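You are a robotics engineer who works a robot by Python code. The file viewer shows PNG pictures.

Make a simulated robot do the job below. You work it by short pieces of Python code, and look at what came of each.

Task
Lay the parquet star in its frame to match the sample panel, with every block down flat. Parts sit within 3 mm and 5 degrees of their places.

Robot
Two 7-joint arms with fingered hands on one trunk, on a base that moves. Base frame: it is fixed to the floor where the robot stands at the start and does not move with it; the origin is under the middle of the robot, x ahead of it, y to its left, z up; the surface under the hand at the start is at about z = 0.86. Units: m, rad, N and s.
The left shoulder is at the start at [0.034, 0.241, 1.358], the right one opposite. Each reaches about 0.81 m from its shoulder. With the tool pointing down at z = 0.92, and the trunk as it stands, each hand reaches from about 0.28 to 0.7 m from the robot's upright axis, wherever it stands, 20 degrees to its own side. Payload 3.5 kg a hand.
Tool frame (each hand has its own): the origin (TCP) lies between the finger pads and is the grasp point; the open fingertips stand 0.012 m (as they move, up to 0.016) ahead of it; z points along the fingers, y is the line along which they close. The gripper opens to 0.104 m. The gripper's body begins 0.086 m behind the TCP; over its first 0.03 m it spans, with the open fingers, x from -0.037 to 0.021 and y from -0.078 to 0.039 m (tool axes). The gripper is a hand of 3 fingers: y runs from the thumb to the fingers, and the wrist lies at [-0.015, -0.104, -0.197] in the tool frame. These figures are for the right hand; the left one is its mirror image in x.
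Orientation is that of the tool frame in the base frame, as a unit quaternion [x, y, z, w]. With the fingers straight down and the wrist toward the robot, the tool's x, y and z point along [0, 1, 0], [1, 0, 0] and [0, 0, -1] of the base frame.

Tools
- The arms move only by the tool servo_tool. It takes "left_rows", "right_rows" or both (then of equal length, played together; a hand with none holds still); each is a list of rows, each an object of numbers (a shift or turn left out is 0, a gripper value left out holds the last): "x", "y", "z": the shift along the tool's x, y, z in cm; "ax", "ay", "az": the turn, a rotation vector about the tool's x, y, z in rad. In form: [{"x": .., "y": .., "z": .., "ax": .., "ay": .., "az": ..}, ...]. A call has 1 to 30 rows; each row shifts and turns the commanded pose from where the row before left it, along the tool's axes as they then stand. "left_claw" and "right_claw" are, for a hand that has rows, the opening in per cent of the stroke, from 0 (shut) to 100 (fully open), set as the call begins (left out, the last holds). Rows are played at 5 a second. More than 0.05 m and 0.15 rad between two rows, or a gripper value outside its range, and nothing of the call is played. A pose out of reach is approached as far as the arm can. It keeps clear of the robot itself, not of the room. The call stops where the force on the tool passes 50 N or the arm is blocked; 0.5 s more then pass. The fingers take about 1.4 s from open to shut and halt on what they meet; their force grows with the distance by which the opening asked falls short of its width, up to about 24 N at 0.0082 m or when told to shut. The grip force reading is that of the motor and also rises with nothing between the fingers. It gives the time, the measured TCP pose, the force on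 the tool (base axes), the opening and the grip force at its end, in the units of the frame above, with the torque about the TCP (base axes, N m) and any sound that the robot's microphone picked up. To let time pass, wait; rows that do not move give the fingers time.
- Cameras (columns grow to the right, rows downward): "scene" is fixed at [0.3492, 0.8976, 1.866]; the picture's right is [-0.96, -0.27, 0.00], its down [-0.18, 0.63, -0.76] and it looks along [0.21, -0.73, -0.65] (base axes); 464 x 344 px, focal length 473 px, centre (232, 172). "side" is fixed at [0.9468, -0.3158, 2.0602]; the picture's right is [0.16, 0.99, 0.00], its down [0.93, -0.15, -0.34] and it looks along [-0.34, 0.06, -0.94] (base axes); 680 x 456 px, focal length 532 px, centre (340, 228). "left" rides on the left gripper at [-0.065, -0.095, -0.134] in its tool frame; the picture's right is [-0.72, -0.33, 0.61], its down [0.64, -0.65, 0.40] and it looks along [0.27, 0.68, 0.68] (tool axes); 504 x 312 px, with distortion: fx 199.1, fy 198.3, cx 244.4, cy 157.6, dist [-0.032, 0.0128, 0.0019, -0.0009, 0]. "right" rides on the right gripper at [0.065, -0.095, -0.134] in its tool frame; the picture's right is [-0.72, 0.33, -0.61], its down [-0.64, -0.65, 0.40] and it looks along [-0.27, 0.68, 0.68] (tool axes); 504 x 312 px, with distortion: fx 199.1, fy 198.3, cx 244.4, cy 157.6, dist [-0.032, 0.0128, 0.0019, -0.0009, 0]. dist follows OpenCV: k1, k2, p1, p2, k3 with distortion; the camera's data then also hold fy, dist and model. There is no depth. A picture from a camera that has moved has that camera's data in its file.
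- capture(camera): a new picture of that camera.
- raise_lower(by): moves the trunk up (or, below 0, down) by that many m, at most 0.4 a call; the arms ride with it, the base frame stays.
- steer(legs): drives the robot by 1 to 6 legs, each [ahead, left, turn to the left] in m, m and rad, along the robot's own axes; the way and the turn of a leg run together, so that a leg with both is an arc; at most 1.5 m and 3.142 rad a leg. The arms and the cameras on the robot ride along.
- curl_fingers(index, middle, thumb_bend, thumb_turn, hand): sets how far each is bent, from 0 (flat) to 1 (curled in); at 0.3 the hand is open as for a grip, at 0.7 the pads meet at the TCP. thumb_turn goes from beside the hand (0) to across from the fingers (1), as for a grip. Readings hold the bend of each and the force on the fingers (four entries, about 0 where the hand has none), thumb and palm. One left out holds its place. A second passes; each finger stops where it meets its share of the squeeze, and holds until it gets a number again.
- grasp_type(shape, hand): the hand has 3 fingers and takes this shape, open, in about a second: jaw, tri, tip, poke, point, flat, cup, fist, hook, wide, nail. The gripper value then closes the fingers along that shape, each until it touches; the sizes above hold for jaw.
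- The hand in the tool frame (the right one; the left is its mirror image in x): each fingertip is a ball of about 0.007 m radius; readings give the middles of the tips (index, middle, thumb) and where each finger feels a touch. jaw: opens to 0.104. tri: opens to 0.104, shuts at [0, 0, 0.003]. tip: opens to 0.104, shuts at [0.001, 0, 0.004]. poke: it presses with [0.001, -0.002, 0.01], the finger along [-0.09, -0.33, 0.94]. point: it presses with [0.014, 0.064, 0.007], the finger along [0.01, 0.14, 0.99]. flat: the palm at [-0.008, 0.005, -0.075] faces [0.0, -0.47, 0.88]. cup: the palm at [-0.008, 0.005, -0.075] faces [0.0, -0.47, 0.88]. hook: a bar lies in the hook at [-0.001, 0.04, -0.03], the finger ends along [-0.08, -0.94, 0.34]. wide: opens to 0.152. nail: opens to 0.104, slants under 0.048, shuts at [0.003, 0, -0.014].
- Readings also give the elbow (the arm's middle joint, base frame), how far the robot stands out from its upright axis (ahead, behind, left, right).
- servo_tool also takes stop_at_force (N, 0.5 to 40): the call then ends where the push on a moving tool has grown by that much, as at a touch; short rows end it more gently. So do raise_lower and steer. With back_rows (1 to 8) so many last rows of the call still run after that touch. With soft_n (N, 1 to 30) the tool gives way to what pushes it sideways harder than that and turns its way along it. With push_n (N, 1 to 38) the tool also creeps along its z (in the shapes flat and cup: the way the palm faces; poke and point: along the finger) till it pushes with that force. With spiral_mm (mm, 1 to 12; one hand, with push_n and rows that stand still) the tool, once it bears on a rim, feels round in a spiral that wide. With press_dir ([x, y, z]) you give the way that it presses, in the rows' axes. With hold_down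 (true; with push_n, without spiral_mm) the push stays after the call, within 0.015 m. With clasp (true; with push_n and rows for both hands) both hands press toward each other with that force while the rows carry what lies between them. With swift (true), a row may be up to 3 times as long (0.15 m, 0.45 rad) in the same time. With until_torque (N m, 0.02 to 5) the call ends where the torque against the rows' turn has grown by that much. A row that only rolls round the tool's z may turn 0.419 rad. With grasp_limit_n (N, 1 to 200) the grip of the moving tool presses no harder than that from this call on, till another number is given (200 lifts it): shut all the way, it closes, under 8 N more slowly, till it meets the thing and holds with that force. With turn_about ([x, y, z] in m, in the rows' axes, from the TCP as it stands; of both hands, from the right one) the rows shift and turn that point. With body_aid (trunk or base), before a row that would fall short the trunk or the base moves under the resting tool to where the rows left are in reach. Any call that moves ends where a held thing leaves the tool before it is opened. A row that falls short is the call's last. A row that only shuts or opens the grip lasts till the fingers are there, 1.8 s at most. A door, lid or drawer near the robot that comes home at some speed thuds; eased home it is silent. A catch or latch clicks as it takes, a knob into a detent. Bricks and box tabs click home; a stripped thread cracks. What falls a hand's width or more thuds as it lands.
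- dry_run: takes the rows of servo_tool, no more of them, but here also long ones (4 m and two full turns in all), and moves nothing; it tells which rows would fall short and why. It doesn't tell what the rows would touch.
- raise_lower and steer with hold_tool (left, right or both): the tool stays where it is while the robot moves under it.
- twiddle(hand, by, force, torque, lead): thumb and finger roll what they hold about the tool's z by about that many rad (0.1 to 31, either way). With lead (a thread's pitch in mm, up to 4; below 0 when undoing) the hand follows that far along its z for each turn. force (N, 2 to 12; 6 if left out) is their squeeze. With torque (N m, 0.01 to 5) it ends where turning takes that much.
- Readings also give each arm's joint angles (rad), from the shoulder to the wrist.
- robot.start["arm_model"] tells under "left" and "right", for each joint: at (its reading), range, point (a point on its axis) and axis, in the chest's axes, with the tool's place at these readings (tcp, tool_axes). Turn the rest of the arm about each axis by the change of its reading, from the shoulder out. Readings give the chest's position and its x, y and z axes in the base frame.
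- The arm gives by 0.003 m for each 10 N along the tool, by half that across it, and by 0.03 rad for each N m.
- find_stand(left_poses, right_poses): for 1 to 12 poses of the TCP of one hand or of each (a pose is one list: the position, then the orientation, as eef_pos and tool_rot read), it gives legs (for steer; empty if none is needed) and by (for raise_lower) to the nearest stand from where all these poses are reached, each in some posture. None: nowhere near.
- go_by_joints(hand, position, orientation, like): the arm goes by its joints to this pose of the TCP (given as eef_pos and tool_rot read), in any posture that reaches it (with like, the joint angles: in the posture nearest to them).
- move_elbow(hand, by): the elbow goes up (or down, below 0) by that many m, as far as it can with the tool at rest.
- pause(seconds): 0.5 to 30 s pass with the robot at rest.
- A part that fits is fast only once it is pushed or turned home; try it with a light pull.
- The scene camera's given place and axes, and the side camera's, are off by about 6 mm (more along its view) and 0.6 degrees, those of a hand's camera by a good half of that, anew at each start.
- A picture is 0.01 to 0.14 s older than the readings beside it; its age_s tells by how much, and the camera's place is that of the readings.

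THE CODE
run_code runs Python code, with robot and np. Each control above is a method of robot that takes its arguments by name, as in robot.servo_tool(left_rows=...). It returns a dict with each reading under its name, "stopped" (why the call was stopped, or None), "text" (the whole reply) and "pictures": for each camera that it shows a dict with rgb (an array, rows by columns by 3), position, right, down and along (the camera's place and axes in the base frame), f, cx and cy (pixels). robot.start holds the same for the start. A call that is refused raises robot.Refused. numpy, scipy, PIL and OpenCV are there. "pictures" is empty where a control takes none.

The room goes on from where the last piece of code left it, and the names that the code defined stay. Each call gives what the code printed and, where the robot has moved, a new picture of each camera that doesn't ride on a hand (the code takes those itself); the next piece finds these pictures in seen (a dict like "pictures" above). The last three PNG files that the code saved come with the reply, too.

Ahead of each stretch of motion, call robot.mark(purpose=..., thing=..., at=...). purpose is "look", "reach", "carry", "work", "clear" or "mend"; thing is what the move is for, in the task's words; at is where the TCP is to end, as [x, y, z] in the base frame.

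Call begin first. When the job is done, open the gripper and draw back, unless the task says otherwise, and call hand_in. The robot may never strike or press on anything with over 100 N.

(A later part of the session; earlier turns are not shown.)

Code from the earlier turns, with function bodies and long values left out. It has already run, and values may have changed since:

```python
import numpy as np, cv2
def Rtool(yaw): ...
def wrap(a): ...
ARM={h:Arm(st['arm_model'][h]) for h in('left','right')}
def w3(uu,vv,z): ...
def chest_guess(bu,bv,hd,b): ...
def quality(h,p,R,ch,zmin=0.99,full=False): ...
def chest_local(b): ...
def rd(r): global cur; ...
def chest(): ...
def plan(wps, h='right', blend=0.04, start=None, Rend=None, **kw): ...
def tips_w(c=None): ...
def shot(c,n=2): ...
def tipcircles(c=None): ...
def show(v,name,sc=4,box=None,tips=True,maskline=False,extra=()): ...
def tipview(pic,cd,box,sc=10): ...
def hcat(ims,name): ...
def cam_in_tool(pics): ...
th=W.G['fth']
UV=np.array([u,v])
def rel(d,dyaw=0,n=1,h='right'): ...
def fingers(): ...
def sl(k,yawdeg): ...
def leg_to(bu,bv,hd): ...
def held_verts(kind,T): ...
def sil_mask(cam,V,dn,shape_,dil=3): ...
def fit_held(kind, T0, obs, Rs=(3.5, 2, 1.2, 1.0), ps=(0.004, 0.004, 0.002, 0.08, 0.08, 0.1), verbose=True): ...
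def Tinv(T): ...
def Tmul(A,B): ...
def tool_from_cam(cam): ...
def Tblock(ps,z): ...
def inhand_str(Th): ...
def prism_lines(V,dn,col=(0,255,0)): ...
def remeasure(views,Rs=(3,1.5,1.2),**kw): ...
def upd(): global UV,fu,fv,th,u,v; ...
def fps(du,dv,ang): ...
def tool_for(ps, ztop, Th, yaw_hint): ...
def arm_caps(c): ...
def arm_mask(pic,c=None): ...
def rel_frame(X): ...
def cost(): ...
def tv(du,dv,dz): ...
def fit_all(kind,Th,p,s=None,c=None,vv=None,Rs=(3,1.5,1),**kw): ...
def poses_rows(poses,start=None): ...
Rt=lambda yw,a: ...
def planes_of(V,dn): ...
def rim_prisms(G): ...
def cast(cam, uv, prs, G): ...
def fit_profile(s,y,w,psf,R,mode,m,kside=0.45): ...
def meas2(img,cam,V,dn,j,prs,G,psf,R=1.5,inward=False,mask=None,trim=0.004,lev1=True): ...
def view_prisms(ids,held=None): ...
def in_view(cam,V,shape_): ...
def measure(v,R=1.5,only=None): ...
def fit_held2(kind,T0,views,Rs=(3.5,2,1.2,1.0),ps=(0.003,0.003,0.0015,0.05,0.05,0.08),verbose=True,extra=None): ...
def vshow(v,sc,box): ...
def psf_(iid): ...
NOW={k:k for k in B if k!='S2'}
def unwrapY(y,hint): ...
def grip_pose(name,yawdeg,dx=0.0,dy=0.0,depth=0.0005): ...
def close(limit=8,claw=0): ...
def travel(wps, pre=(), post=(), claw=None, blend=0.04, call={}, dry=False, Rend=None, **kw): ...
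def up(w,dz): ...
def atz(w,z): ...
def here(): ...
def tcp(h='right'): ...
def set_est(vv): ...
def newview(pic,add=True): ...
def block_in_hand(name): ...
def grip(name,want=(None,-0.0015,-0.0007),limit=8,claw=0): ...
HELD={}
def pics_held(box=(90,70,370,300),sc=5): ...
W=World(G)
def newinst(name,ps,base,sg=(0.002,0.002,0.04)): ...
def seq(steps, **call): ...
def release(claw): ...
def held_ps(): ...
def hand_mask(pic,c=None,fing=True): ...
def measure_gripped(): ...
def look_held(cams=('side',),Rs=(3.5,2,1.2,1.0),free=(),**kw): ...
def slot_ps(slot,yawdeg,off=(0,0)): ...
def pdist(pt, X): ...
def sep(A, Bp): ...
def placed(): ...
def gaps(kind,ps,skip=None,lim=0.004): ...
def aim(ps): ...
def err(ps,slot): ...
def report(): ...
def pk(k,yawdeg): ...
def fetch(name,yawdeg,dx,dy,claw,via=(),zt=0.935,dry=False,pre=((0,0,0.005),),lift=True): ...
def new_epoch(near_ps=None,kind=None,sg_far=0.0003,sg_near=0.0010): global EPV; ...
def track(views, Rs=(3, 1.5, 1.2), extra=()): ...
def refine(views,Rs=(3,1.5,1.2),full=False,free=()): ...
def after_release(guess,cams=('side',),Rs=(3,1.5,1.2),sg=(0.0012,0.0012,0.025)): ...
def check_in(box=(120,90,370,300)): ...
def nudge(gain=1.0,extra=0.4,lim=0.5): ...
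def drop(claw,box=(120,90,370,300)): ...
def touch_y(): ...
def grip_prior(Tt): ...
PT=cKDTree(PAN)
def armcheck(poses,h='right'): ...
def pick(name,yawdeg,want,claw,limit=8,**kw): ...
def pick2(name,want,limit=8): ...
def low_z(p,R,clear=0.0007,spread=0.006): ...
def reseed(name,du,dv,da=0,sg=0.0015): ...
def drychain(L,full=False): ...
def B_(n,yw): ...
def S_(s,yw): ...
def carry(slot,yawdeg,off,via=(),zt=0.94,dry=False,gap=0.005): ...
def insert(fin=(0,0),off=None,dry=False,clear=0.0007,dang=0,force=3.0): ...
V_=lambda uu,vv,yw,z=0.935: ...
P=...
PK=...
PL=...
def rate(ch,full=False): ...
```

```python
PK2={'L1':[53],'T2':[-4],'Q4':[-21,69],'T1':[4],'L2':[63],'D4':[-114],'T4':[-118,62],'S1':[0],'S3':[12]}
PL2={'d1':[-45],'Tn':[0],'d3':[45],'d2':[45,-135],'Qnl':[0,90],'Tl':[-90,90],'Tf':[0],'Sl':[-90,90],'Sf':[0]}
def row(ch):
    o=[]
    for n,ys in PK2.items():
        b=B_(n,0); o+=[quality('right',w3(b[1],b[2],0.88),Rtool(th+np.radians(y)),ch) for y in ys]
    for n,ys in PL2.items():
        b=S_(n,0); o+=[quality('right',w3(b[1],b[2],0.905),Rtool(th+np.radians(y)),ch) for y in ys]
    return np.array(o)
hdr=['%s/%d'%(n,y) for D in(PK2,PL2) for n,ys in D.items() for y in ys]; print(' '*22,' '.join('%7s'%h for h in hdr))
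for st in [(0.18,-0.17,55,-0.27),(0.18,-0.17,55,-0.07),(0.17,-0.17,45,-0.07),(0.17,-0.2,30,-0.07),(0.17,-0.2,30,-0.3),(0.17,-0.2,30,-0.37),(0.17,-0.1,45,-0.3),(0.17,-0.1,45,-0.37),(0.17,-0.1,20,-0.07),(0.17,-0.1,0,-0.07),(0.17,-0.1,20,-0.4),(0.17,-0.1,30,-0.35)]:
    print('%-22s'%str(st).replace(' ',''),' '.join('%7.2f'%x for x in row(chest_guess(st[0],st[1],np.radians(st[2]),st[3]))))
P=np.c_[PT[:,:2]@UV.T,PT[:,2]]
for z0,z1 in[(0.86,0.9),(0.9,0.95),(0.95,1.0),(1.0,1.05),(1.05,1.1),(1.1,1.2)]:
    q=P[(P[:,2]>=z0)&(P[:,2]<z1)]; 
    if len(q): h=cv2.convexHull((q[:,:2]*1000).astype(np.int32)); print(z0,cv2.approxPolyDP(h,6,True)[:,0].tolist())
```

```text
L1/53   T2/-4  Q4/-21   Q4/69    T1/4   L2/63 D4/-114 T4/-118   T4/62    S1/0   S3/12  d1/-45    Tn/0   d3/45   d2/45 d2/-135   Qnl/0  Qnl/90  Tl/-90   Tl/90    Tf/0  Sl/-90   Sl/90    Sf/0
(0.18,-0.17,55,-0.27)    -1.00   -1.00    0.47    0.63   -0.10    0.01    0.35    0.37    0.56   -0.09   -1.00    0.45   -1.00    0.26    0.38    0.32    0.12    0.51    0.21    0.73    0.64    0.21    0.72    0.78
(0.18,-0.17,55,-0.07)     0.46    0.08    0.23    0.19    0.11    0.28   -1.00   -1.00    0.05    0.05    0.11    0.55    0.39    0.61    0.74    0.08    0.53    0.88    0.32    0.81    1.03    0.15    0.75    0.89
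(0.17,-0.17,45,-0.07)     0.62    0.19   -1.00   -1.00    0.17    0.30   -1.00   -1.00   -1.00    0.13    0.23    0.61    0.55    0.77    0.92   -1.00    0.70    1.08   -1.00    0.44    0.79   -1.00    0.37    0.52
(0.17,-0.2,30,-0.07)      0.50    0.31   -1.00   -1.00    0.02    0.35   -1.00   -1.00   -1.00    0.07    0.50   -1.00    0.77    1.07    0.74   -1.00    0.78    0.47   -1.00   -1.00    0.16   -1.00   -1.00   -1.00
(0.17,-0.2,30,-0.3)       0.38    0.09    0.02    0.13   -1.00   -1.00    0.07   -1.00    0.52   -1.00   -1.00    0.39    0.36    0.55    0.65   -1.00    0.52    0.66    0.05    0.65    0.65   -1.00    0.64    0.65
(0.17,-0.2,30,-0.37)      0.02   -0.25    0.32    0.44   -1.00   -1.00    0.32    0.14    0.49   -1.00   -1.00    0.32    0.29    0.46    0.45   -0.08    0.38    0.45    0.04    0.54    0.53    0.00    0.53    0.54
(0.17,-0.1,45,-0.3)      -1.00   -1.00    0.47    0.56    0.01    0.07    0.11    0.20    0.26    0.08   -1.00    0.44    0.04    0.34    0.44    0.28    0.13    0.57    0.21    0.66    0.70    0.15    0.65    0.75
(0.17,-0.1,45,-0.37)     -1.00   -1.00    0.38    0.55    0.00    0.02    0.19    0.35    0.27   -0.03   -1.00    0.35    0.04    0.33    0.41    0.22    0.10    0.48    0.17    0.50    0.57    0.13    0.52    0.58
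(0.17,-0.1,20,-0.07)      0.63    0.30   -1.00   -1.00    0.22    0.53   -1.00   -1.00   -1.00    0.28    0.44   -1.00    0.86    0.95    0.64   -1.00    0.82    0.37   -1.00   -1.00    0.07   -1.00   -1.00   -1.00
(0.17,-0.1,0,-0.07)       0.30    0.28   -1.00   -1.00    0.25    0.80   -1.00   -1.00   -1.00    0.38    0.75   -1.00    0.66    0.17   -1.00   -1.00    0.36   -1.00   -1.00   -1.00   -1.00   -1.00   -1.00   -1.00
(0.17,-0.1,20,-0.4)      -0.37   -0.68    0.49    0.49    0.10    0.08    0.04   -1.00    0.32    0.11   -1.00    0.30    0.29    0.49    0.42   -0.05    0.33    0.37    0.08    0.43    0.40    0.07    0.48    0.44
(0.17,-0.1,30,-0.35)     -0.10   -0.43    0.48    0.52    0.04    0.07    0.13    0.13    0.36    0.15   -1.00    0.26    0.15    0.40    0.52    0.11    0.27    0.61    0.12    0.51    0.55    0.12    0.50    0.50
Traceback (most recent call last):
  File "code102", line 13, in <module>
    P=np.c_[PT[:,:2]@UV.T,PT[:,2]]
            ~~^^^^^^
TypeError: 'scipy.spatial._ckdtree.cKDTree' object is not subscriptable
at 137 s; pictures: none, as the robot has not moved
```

```python
P=np.c_[PT.data[:,:2]@UV.T,PT.data[:,2]]
for z0,z1 in[(0.86,0.9),(0.9,0.95),(0.95,1.0),(1.0,1.05),(1.05,1.1),(1.1,1.2)]:
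    q=P[(P[:,2]>=z0)&(P[:,2]<z1)]; 
    if len(q): h=cv2.convexHull((q[:,:2]*1000).astype(np.int32)); print(z0,cv2.approxPolyDP(h,6,True)[:,0].tolist())
drychain([('v',0.7,0.12,25),B_('D1',13),('v',0.68,0.1,-30),S_('d0',-90),('v',0.68,0.18,-30),B_('Q1',-4),('v',0.68,0.18,0),S_('Qfl',0),('v',0.7,0.03,90),B_('T2',176),('v',0.7,0.0,90),S_('Tf',0)])
drychain([B_('D1',13),S_('d0',-90),B_('Q1',-4),S_('Qfl',0),B_('T2',176),S_('Tf',0)])
drychain([B_('D1',13),S_('d0',-90),B_('Q1',86),S_('Qfl',0),B_('T2',176),S_('Tf',0)])
fetch('D1',13,-0.003,0.001,53,dry=True)
fetch('D1',13,-0.003,0.001,53,dry=True,via=[V_(0.7,0.12,25)])
```

```text
0.86 [[853, -452], [635, -410], [570, -683], [788, -725]]
0.9 [[833, -446], [668, -441], [617, -657], [712, -712], [768, -719]]
0.95 [[807, -439], [751, -432], [693, -445], [642, -660], [686, -704], [742, -712]]
1.0 [[775, -431], [719, -424], [654, -695], [710, -703]]
1.05 [[749, -424], [693, -417], [628, -688], [684, -695]]
1.1 [[723, -417], [674, -412], [609, -683], [658, -688]]
[(1, 'v'), (2, 'D1'), (3, 'v'), (4, 'd0'), (5, 'v'), (6, 'Q1'), (7, 'v'), (8, 'Qfl'), (9, 'v'), (10, 'T2'), (11, 'v'), (12, 'Tf')]
   right hand would fall short: row 6 (row 6: the arm would meet the robot's body; short by 0.084 m and 0.14 rad; another posture of the arm reaches the last pose; with body_aid the robot looks for a place from which the rows are in reach)
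[(1, 'D1'), (2, 'd0'), (3, 'd0'), (4, 'Q1'), (5, 'Qfl'), (6, 'T2'), (7, 'T2'), (8, 'Tf'), (9, 'Tf')]
   right hand would fall short: row 4, 5 (row 4: the arm would meet the robot's body; short by 0.21 m and 0.471 rad; another posture of the arm reaches the last pose; with body_aid the robot looks for a place from which the rows are in reach)
[(1, 'D1'), (2, 'd0'), (3, 'd0'), (4, 'Q1'), (5, 'Q1'), (6, 'Qfl'), (7, 'T2'), (8, 'T2'), (9, 'Tf'), (10, 'Tf')]
   every row is in reach
NOT MOVED: 19 every row is in reach elbow min z 1.148 panel 0.093 ik err 0.0090 elbow end [0.62 0.05 1.15]
NOT MOVED: 20 every row is in reach elbow min z 1.146 panel 0.094 ik err 0.0005 elbow end [0.62 0.05 1.15]
at 137 s; pictures: scene, side
```

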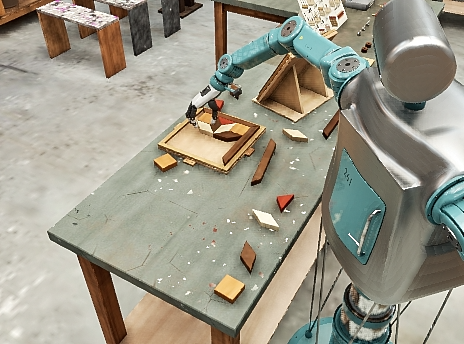

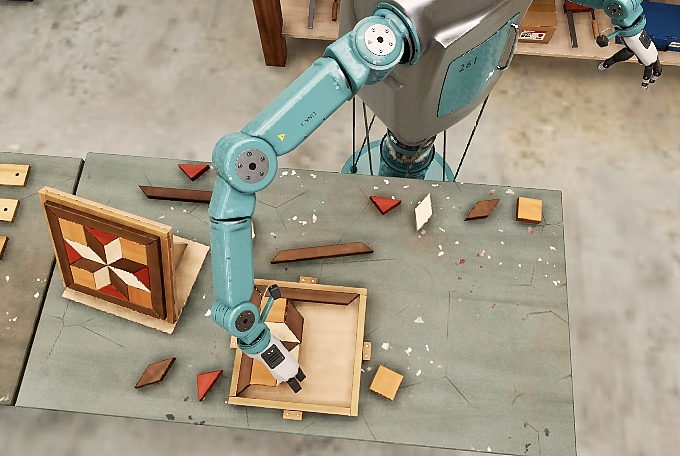

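```python
r=fetch('D1',13,-0.003,0.001,53,via=[V_(0.68,0.09,26)])
vshow(HELD['views'][0],5,(130,90,350,300)).save('a.png'); report()
```

```text
t=143.1 stop=None uv=[0.4833 0.2296] z=0.8809 yaw=13.34 tilt=[ 0.4  -0.41] F=[0.0, -0.4, 0.1] gap=0.0536 gf=0.0 elbow=[ 0.384 -0.075  0.981] q=[ 0.02  0.12 -0.76  2.14 -0.6  -1.79  1.13]
   rows 19 miss mm [-0.29 -1.08  0.63] yaw deg -0.14
   views [('right', 45, 0.07, [-0.1, 0.2, -0.2, -1.4, 0.7, -0.7]), ('side', 200, 0.1, '')]
    in hand mm [ 3.63 -0.4   1.04] tilt(x,y) [0.29 0.41] ang -67.91 z by readings 1.02
   S2 Sr [-0.56 -1.33  0.28] {'Qnr': 1.5, 'Tr': 1.3, 'd6': 1.1, 'Qfr': 0.9}
   S4 Sn [-0.85  1.03 -0.2 ] {'Qnr': -0.1, 'd4': 0.2}
   Q2 Qnr [-1.49 -0.73  0.34] {'Sr': 1.5, 'Sn': -0.1, 'd4': 2.2, 'd5': 0.6, 'Tr': 0.8}
   D2 d4 [-2.08  1.82  1.27] {'Sn': 0.2, 'Qnr': 2.2, 'd5': 0.7}
   L4 d5 [-1.5   1.88  0.26] {'Qnr': 0.6, 'd4': 0.7, 'Tr': 2.1, 'd6': 1.5, 'd7': 1.5}
   T3 Tr [-1.9  -0.67  0.17] {'Sr': 1.3, 'Qnr': 0.8, 'd5': 2.1, 'd6': 1.5, 'Qfr': 1.2}
   D3 d6 [-0.48 -0.88  0.22] {'Sr': 1.1, 'd5': 1.5, 'Tr': 1.5, 'Qfr': -1.1, 'd7': 0.8}
   Q3 Qfr [-1.74 -0.32 -0.44] {'Sr': 0.9, 'Tr': 1.2, 'd6': -1.1, 'd7': 0.8}
   L3 d7 [-0.98  0.12 -0.08] {'d5': 1.5, 'd6': 0.8, 'Qfr': 0.8}
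at 143 s; pictures: scene, side, a.png
```

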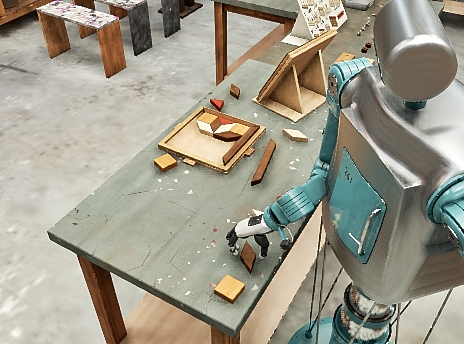

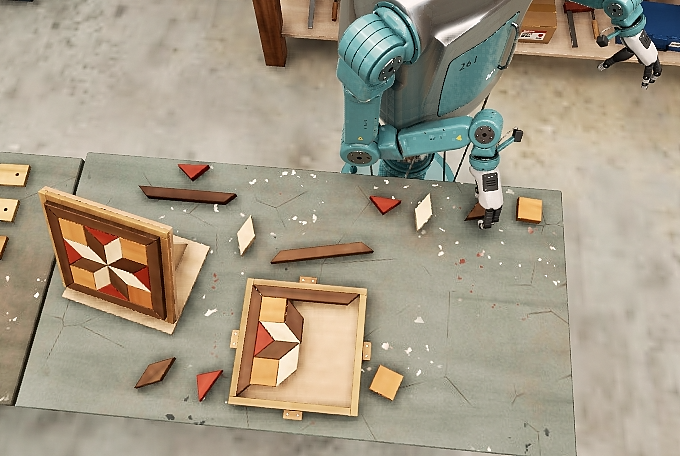

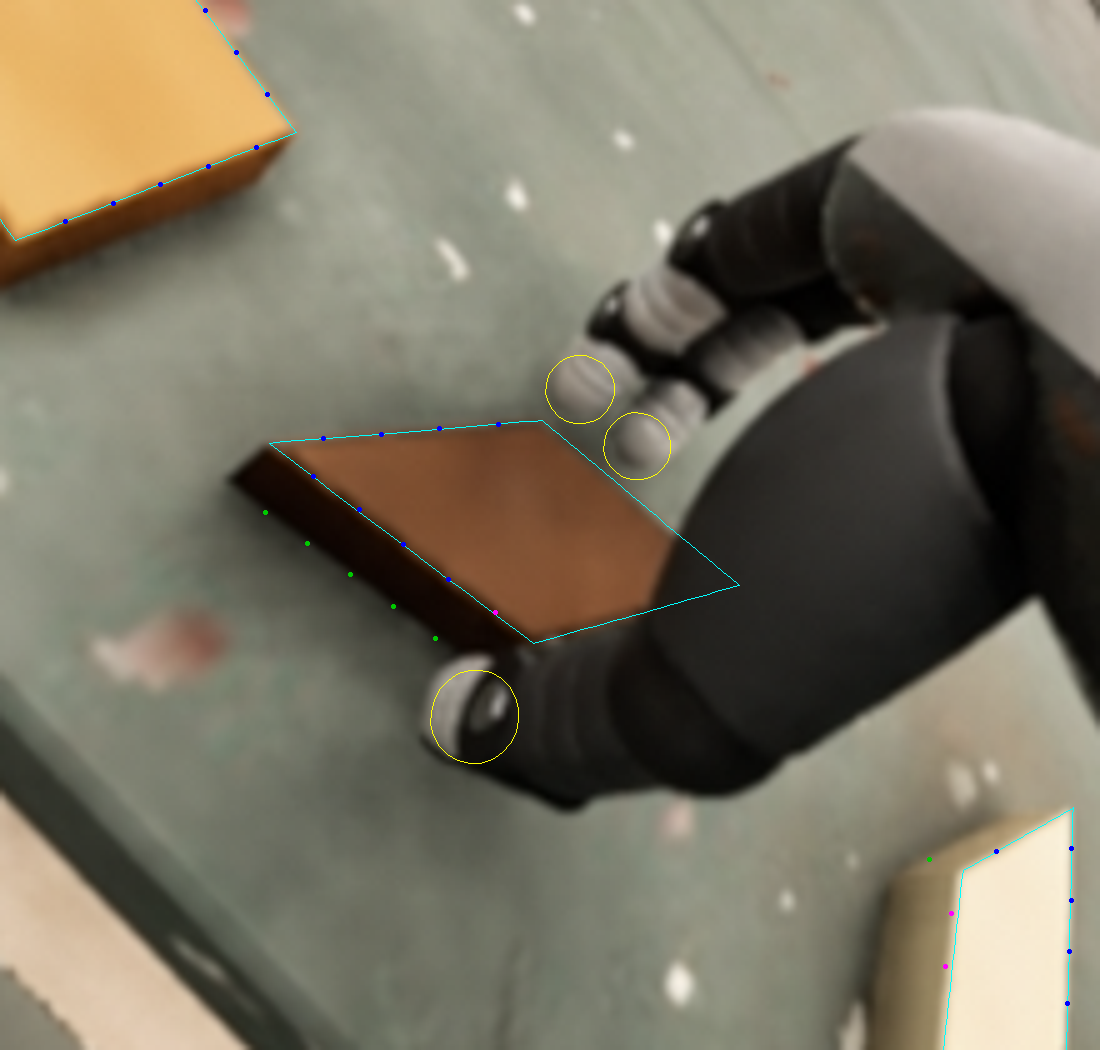

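```python
pick2('D1',(0.0028,-0.0008))
for off in [(0,4),(1,4),(2,4)]:
    print(off,gaps('D',slot_ps('d0',-90,off),lim=0.01))
print('fin',gaps('D',slot_ps('d0',-90,(0,0))))
carry('d0',-90,(1,4),dry=True)
drychain([S_('d0',-90),B_('Q1',86),S_('Qfl',0),B_('T2',176),S_('Tf',0)])
drychain([S_('d0',-90),B_('Q1',-4),S_('Qfl',0),B_('T2',176),S_('Tf',0)])
```

```text
S2 Sr [-0.56 -1.33  0.28] {'Qnr': 1.5, 'Tr': 1.3, 'd6': 1.1, 'Qfr': 0.9}
   S4 Sn [-0.85  1.03 -0.2 ] {'Qnr': -0.1, 'd4': 0.2}
   Q2 Qnr [-1.49 -0.73  0.34] {'Sr': 1.5, 'Sn': -0.1, 'd4': 2.2, 'd5': 0.6, 'Tr': 0.8}
   D2 d4 [-2.08  1.82  1.27] {'Sn': 0.2, 'Qnr': 2.2, 'd5': 0.7}
   L4 d5 [-1.5   1.88  0.26] {'Qnr': 0.6, 'd4': 0.7, 'Tr': 2.1, 'd6': 1.5, 'd7': 1.5}
   T3 Tr [-1.9  -0.67  0.17] {'Sr': 1.3, 'Qnr': 0.8, 'd5': 2.1, 'd6': 1.5, 'Qfr': 1.2}
   D3 d6 [-0.48 -0.88  0.22] {'Sr': 1.1, 'd5': 1.5, 'Tr': 1.5, 'Qfr': -1.1, 'd7': 0.8}
   Q3 Qfr [-1.74 -0.32 -0.44] {'Sr': 0.9, 'Tr': 1.2, 'd6': -1.1, 'd7': 0.8}
   L3 d7 [-0.98  0.12 -0.08] {'d5': 1.5, 'd6': 0.8, 'Qfr': 0.8}
   before in hand mm [ 3.63 -0.4   1.04] tilt(x,y) [0.29 0.41] ang -67.91 fix [0.8 0.  1.8]
t=145.1 stop=None uv=[0.4827 0.2298] z=0.8786 yaw=13.34 tilt=[ 0.4  -0.41] F=[-0.3, -0.6, -0.4] gap=0.0367 gf=8.2 elbow=[ 0.386 -0.076  0.982] q=[ 0.02  0.12 -0.76  2.13 -0.6  -1.78  1.13]
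   > right_touch: [[0.0058, 0.0192, 0.0042], [-0.0115, 0.0188, 0.0027], [-0.0009, -0.0195, 0.0032]]
    ['right_bend: [0.57, 0.57, 0.55, 1.0]', 'right_finger forces: [4.4, 2.2, 0.0, 0.0, 6.5, 0.1]', 'right_fingertips: [[0.006, 0.025, 0.0037], [-0.0123, 0.0244, 0.0033], [0.0001, -0.0259, 0.0023]]', 'right_touch: [[0.0058, 0.0192, 0.0042], [-0.0115, 0.0188, 0.0027], [-0.0009, -0.0195, 0.0032]]']
   views [('right', 39, 0.09, [-0.2, -0.0, 0.5, -0.7, -0.4, 0.9]), ('side', 199, 0.11, '')]
   gripped in hand mm [ 2.73  0.53 -1.4 ] tilt(x,y) [0.4  0.34] ang -67.19
(0, 4) {'d4': 1.6, 'd5': 2.8, 'd6': 5.8, 'd7': 4.3}
(1, 4) {'d4': 2.2, 'd5': 3.5, 'd6': 5.8, 'd7': 4.3}
(2, 4) {'d4': 3.0, 'd5': 4.5, 'd6': 6.2, 'd7': 4.3}
fin {'d5': 2.4, 'd6': 2.0, 'd7': 0.3}
NOT MOVED: 18 every row is in reach elbow min z 0.982 panel 0.246 ik err 0.0002 elbow end [ 0.6  -0.04  1.08]
[(1, 'd0'), (2, 'd0'), (3, 'Q1'), (4, 'Q1'), (5, 'Qfl'), (6, 'T2'), (7, 'T2'), (8, 'Tf'), (9, 'Tf')]
   every row is in reach
[(1, 'd0'), (2, 'd0'), (3, 'Q1'), (4, 'Qfl'), (5, 'T2'), (6, 'T2'), (7, 'Tf'), (8, 'Tf')]
   every row is in reach
at 145 s; pictures: scene, side, b.png, c.png
```

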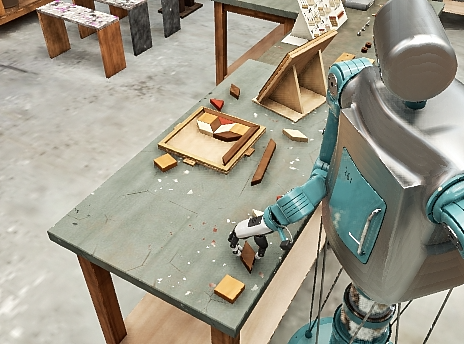

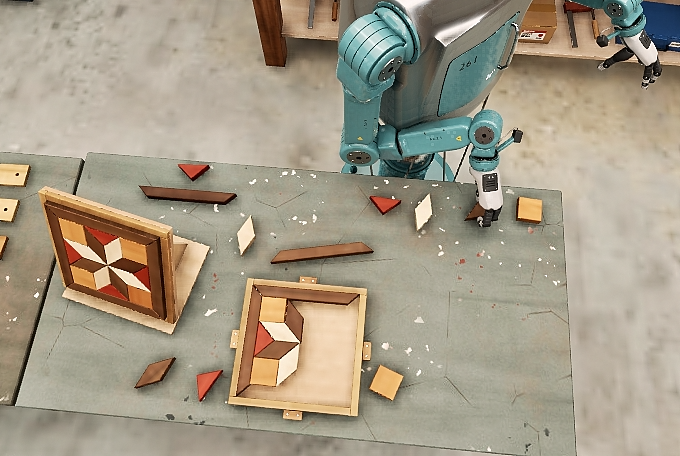

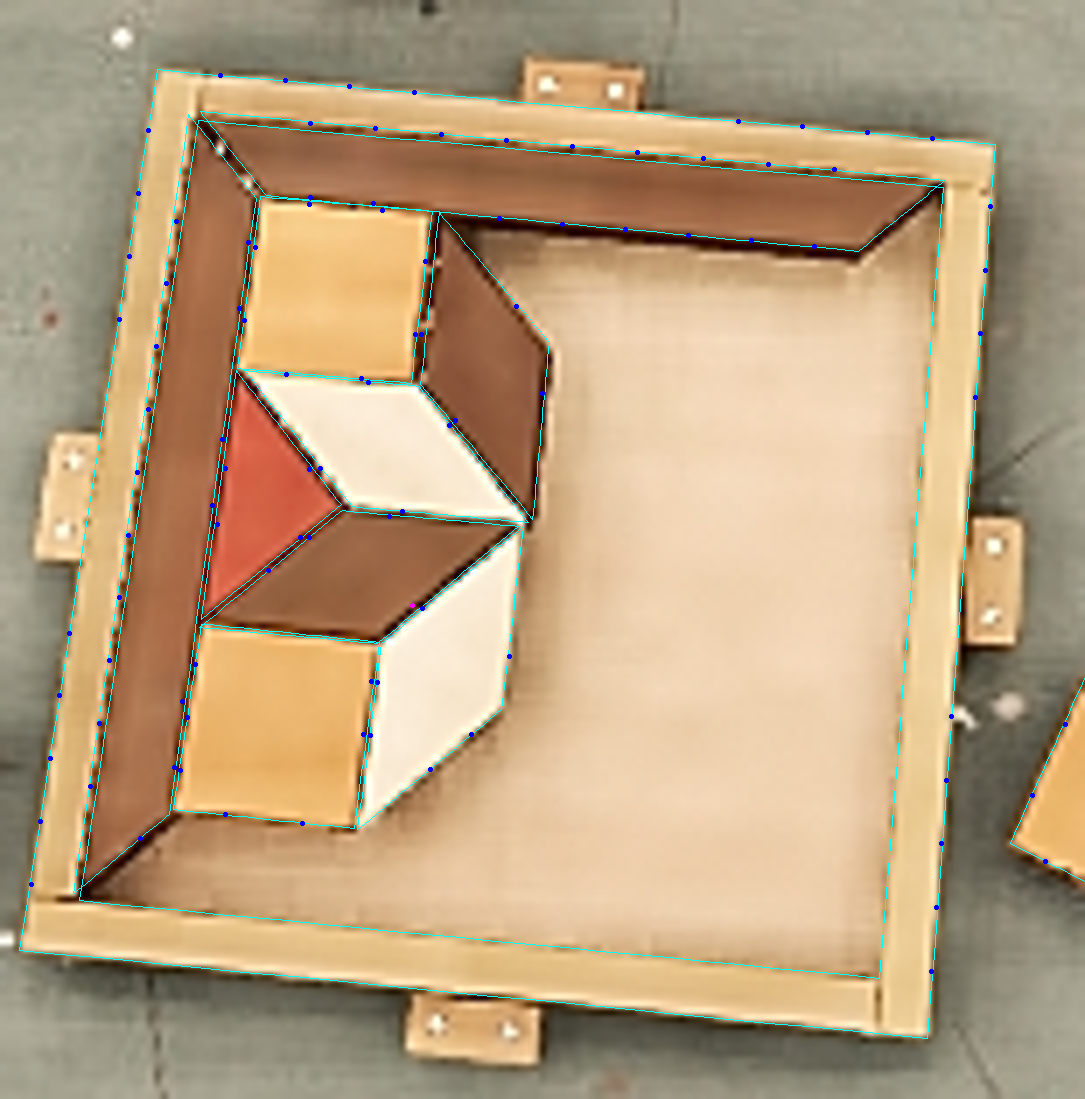

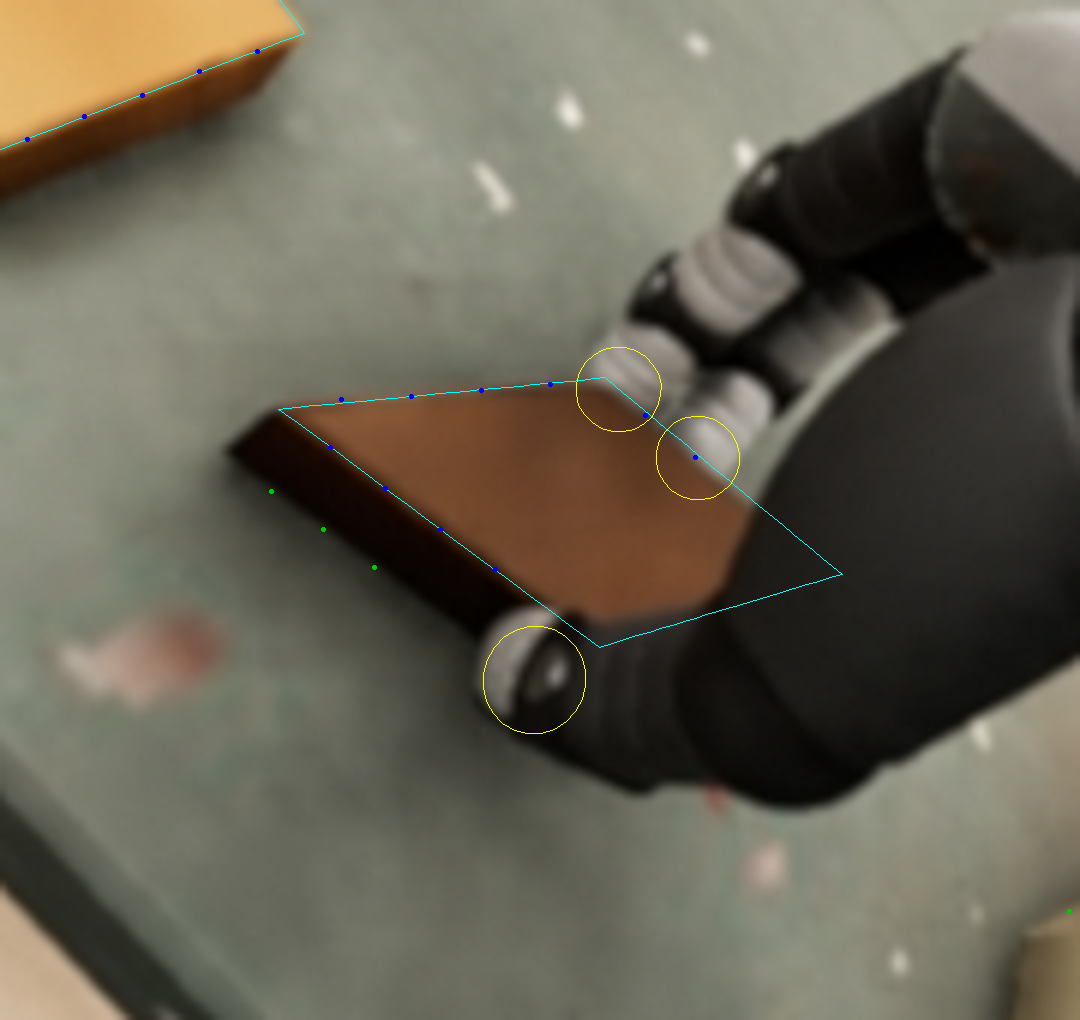

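```python
r=carry('d0',-90,(2.5,4))
if r is not None:
    T=look_held(); pics_held((120,90,370,300),5); insert(fin=(-0.2,0.0),dry=True); report()
```

```text
t=149.2 stop=None uv=[ 0.8901 -0.1422] z=0.9143 yaw=-90.29 tilt=[-0.11  0.01] F=[0.3, 0.4, -0.5] gap=0.0362 gf=8.4 elbow=[ 0.598 -0.025  1.086] q=[ 0.76  0.39  0.76  1.01 -0.88 -1.68  1.41]
   > right_touch: [[0.0063, 0.0191, 0.0033], [-0.0115, 0.0189, 0.0032], [-0.0004, -0.0205, 0.003]]
   rows 18 miss mm [0.29 1.36 0.86] yaw deg 0.02
    ['right_bend: [0.57, 0.57, 0.55, 1.0]', 'right_finger forces: [4.4, 2.3, 0.0, 0.0, 6.6, 0.0]', 'right_fingertips: [[0.0051, 0.0236, 0.0046], [-0.0123, 0.0244, 0.0033], [0.0001, -0.0259, 0.0023]]', 'right_touch: [[0.0063, 0.0191, 0.0033], [-0.0115, 0.0189, 0.0032], [-0.0004, -0.0205, 0.003]]']
   views [('right', 96, 0.17, [-0.5, 0.3, -0.3, -2.0, -1.4, -1.1])]
   held n [12] mad 0.64 sd [0.31 0.29 0.43] [0.5  1.02 0.64]
   hand only  in hand mm [ 4.28  0.04 -1.45] tilt(x,y) [0.67 2.72] ang -66.48
   held n [12, 2] mad 0.58 sd [0.3  0.27 0.4 ] [0.49 1.   0.64]
   all        in hand mm [ 4.2   0.18 -1.24] tilt(x,y) [1.09 2.76] ang -66.67
   bottom corners (frame mm) [[4.4, 7.7], [59.8, 8.3], [98.5, 47.8], [43.2, 47.2]] over floor [23.1 22.1 23.2 24.3]
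   fix [-1.31 -3.58] slack [-0.01  1.  ] yaw -0.57 down -9.2 slide [-2.7 -4. ] gaps on entry {'d4': 3.4} at the end {'d5': 2.3, 'd6': 1.7, 'd7': 0.3}
   S2 Sr [-0.51 -1.36  0.26] {'Qnr': 1.4, 'Tr': 1.3, 'd6': 1.1, 'Qfr': 0.7}
   S4 Sn [-0.83  1.02 -0.2 ] {'Qnr': -0.1, 'd4': 0.1}
   Q2 Qnr [-1.45 -0.78  0.36] {'Sr': 1.4, 'Sn': -0.1, 'd4': 2.2, 'd5': 0.6, 'Tr': 0.8}
   D2 d4 [-2.15  1.75  1.34] {'Sn': 0.1, 'Qnr': 2.2, 'd5': 0.7}
   L4 d5 [-1.48  1.83  0.27] {'Qnr': 0.6, 'd4': 0.7, 'Tr': 2.1, 'd6': 1.4, 'd7': 1.6}
   T3 Tr [-1.86 -0.72  0.16] {'Sr': 1.3, 'Qnr': 0.8, 'd5': 2.1, 'd6': 1.5, 'Qfr': 1.1}
   D3 d6 [-0.46 -0.9   0.19] {'Sr': 1.1, 'd5': 1.4, 'Tr': 1.5, 'Qfr': -1.2, 'd7': 0.8}
   Q3 Qfr [-1.85 -0.56 -0.49] {'Sr': 0.7, 'Tr': 1.1, 'd6': -1.2, 'd7': 1.0}
   L3 d7 [-0.93  0.06 -0.12] {'d5': 1.6, 'd6': 0.8, 'Qfr': 1.0}
at 149 s; pictures: scene, side, a.png, b.png
```

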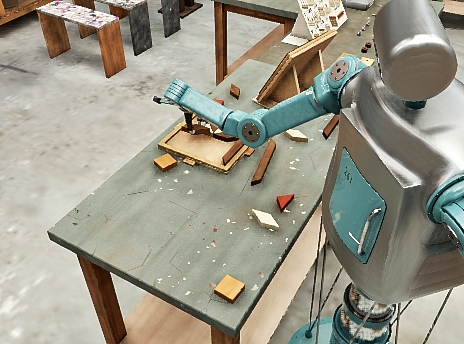

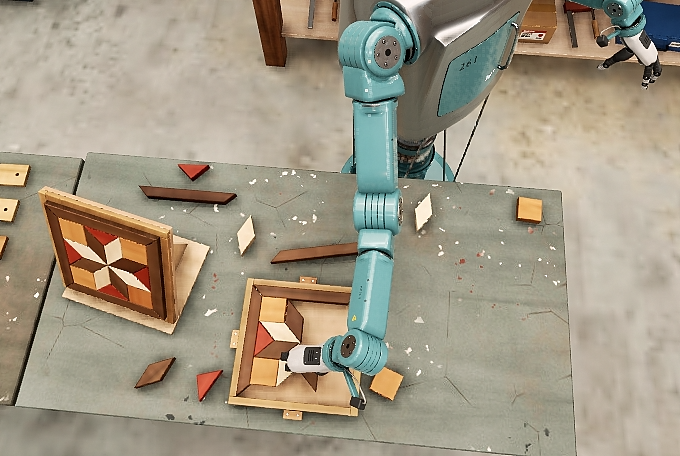

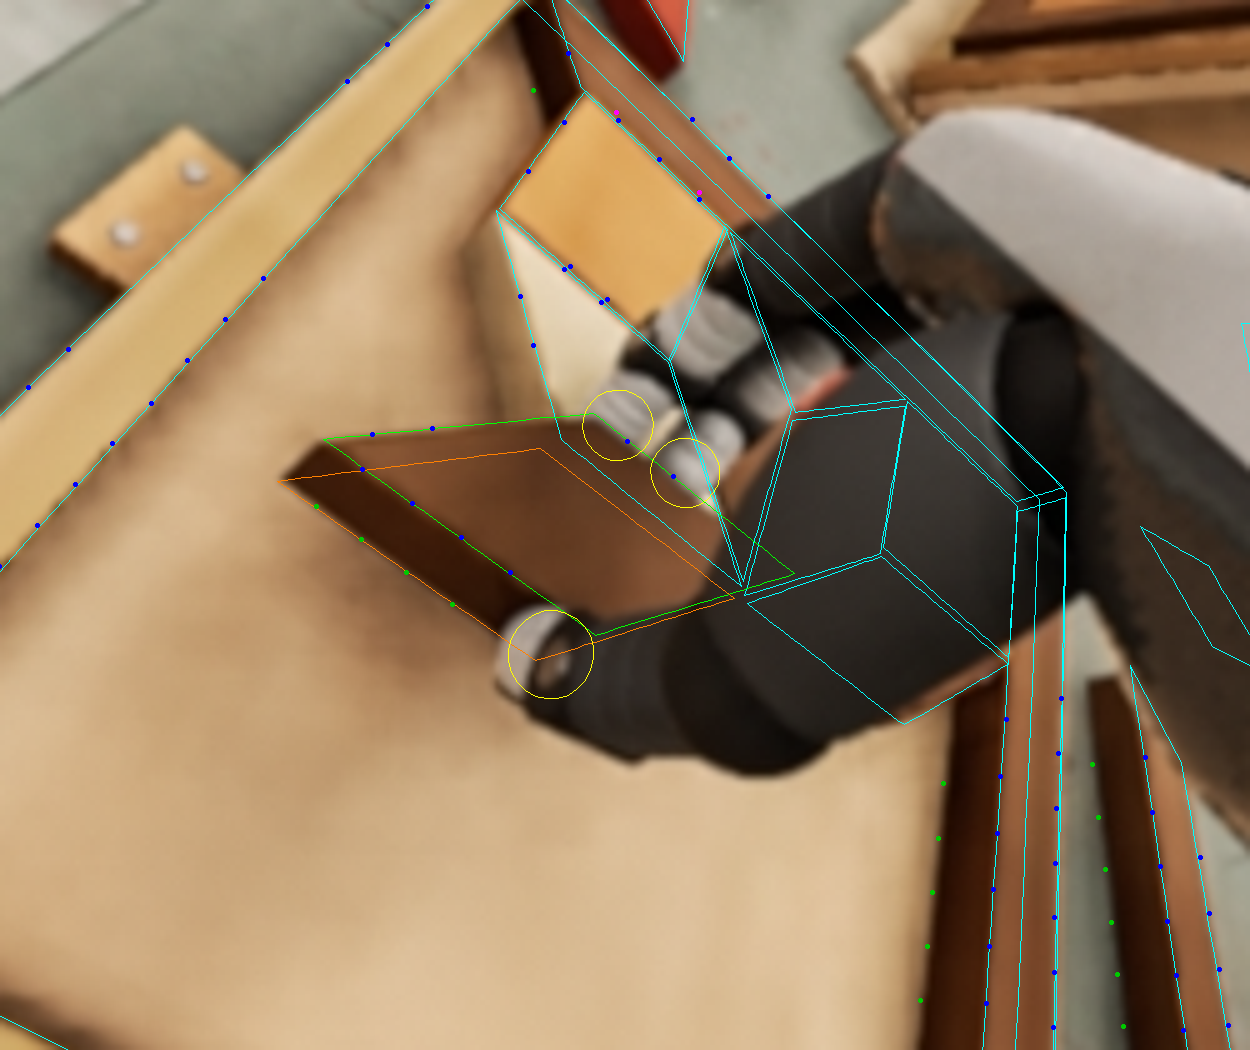

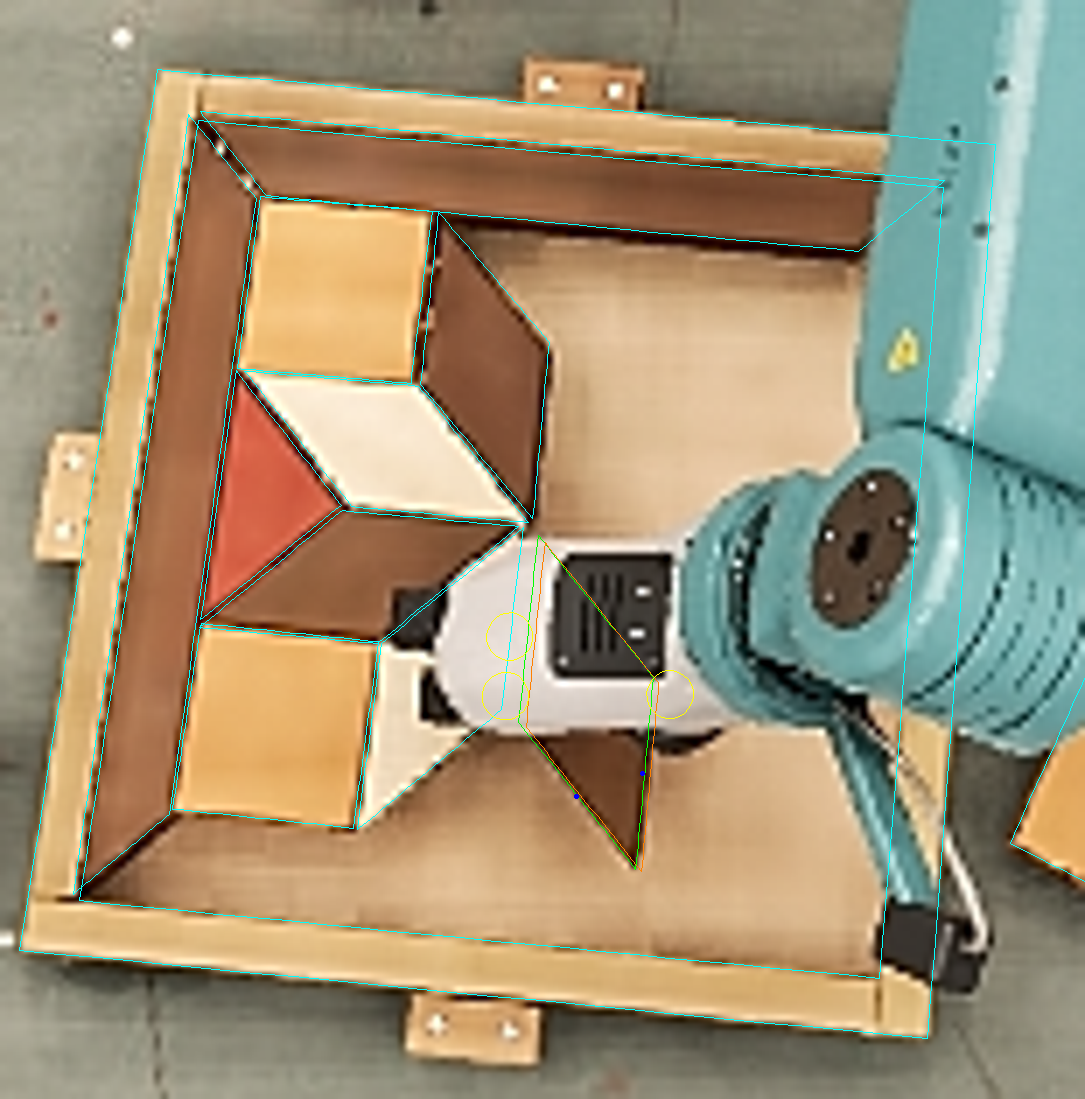

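```python
insert(fin=(0.3,0.1),off=(2.5,5)); g0=check_in(); report()
```

```text
fix [-1.31 -2.58] slack [-0.01  1.  ] yaw -0.57 down -9.2 slide [-2.2 -4.9] gaps on entry {'d4': 2.7} at the end {'d5': 2.8, 'd6': 2.2, 'd7': 0.4}
t=150.7 stop=None uv=[ 0.8861 -0.1492] z=0.9069 yaw=-90.76 tilt=[-0.11  0.02] F=[0.9, 1.0, 0.2] gap=0.0362 gf=7.8 elbow=[ 0.592 -0.031  1.083] q=[ 0.73  0.39  0.77  1.02 -0.87 -1.67  1.42]
   > right_touch: [[0.0064, 0.0189, 0.0038], [-0.0116, 0.019, 0.0026], [-0.0008, -0.0197, 0.0024]]
    ['right_bend: [0.57, 0.57, 0.55, 1.0]', 'right_finger forces: [4.4, 2.2, 0.0, 0.0, 6.6, 0.0]', 'right_fingertips: [[0.0051, 0.0236, 0.0046], [-0.0123, 0.0244, 0.0033], [0.0001, -0.0259, 0.0023]]', 'right_touch: [[0.0064, 0.0189, 0.0038], [-0.0116, 0.019, 0.0026], [-0.0008, -0.0197, 0.0024]]']
   views [('right', 109, 0.15, [-0.9, 1.0, -0.3, -3.0, -2.3, -0.1])]
   held n [12] mad 0.39 sd [0.36 0.29 0.45] [0.57 1.02 0.68]
   hand only  in hand mm [ 4.55 -0.14 -1.5 ] tilt(x,y) [0.41 1.86] ang -66.41
   held n [12, 2] mad 0.45 sd [0.34 0.28 0.42] [0.55 0.97 0.66]
   all        in hand mm [ 4.5  -0.06 -1.39] tilt(x,y) [0.63 1.86] ang -66.50
   bottom corners (frame mm) [[0.9, 0.2], [56.2, 0.5], [95.2, 39.7], [39.9, 39.5]] over floor [14.8 14.3 15.2 15.8]
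   now [ 0.35 -0.11  0.23] wanted [0.3 0.1 0. ] {'d5': 2.9, 'd6': 2.0, 'd7': 0.9}
   S2 Sr [-0.5  -1.55  0.23] {'Qnr': 1.6, 'Tr': 1.5, 'd6': 1.4, 'Qfr': 0.2}
   S4 Sn [-0.77  1.02 -0.19] {'Qnr': -0.1, 'd4': 0.0}
   Q2 Qnr [-1.45 -0.78  0.36] {'Sr': 1.6, 'Sn': -0.1, 'd4': 2.2, 'd5': 0.6, 'Tr': 0.8}
   D2 d4 [-2.15  1.75  1.34] {'Sn': 0.0, 'Qnr': 2.2, 'd5': 0.7}
   L4 d5 [-1.48  1.83  0.27] {'Qnr': 0.6, 'd4': 0.7, 'Tr': 2.1, 'd6': 1.4, 'd7': 1.6}
   T3 Tr [-1.86 -0.72  0.16] {'Sr': 1.5, 'Qnr': 0.8, 'd5': 2.1, 'd6': 1.5, 'Qfr': 0.8}
   D3 d6 [-0.46 -0.9   0.19] {'Sr': 1.4, 'd5': 1.4, 'Tr': 1.5, 'Qfr': -1.5, 'd7': 0.3}
   Q3 Qfr [-2.11 -1.4  -0.45] {'Sr': 0.2, 'Tr': 0.8, 'd6': -1.5, 'd7': 1.1}
   L3 d7 [-0.68 -0.62  0.38] {'d5': 1.6, 'd6': 0.3, 'Qfr': 1.1}
at 151 s; pictures: scene, side, a.png, b.png
```

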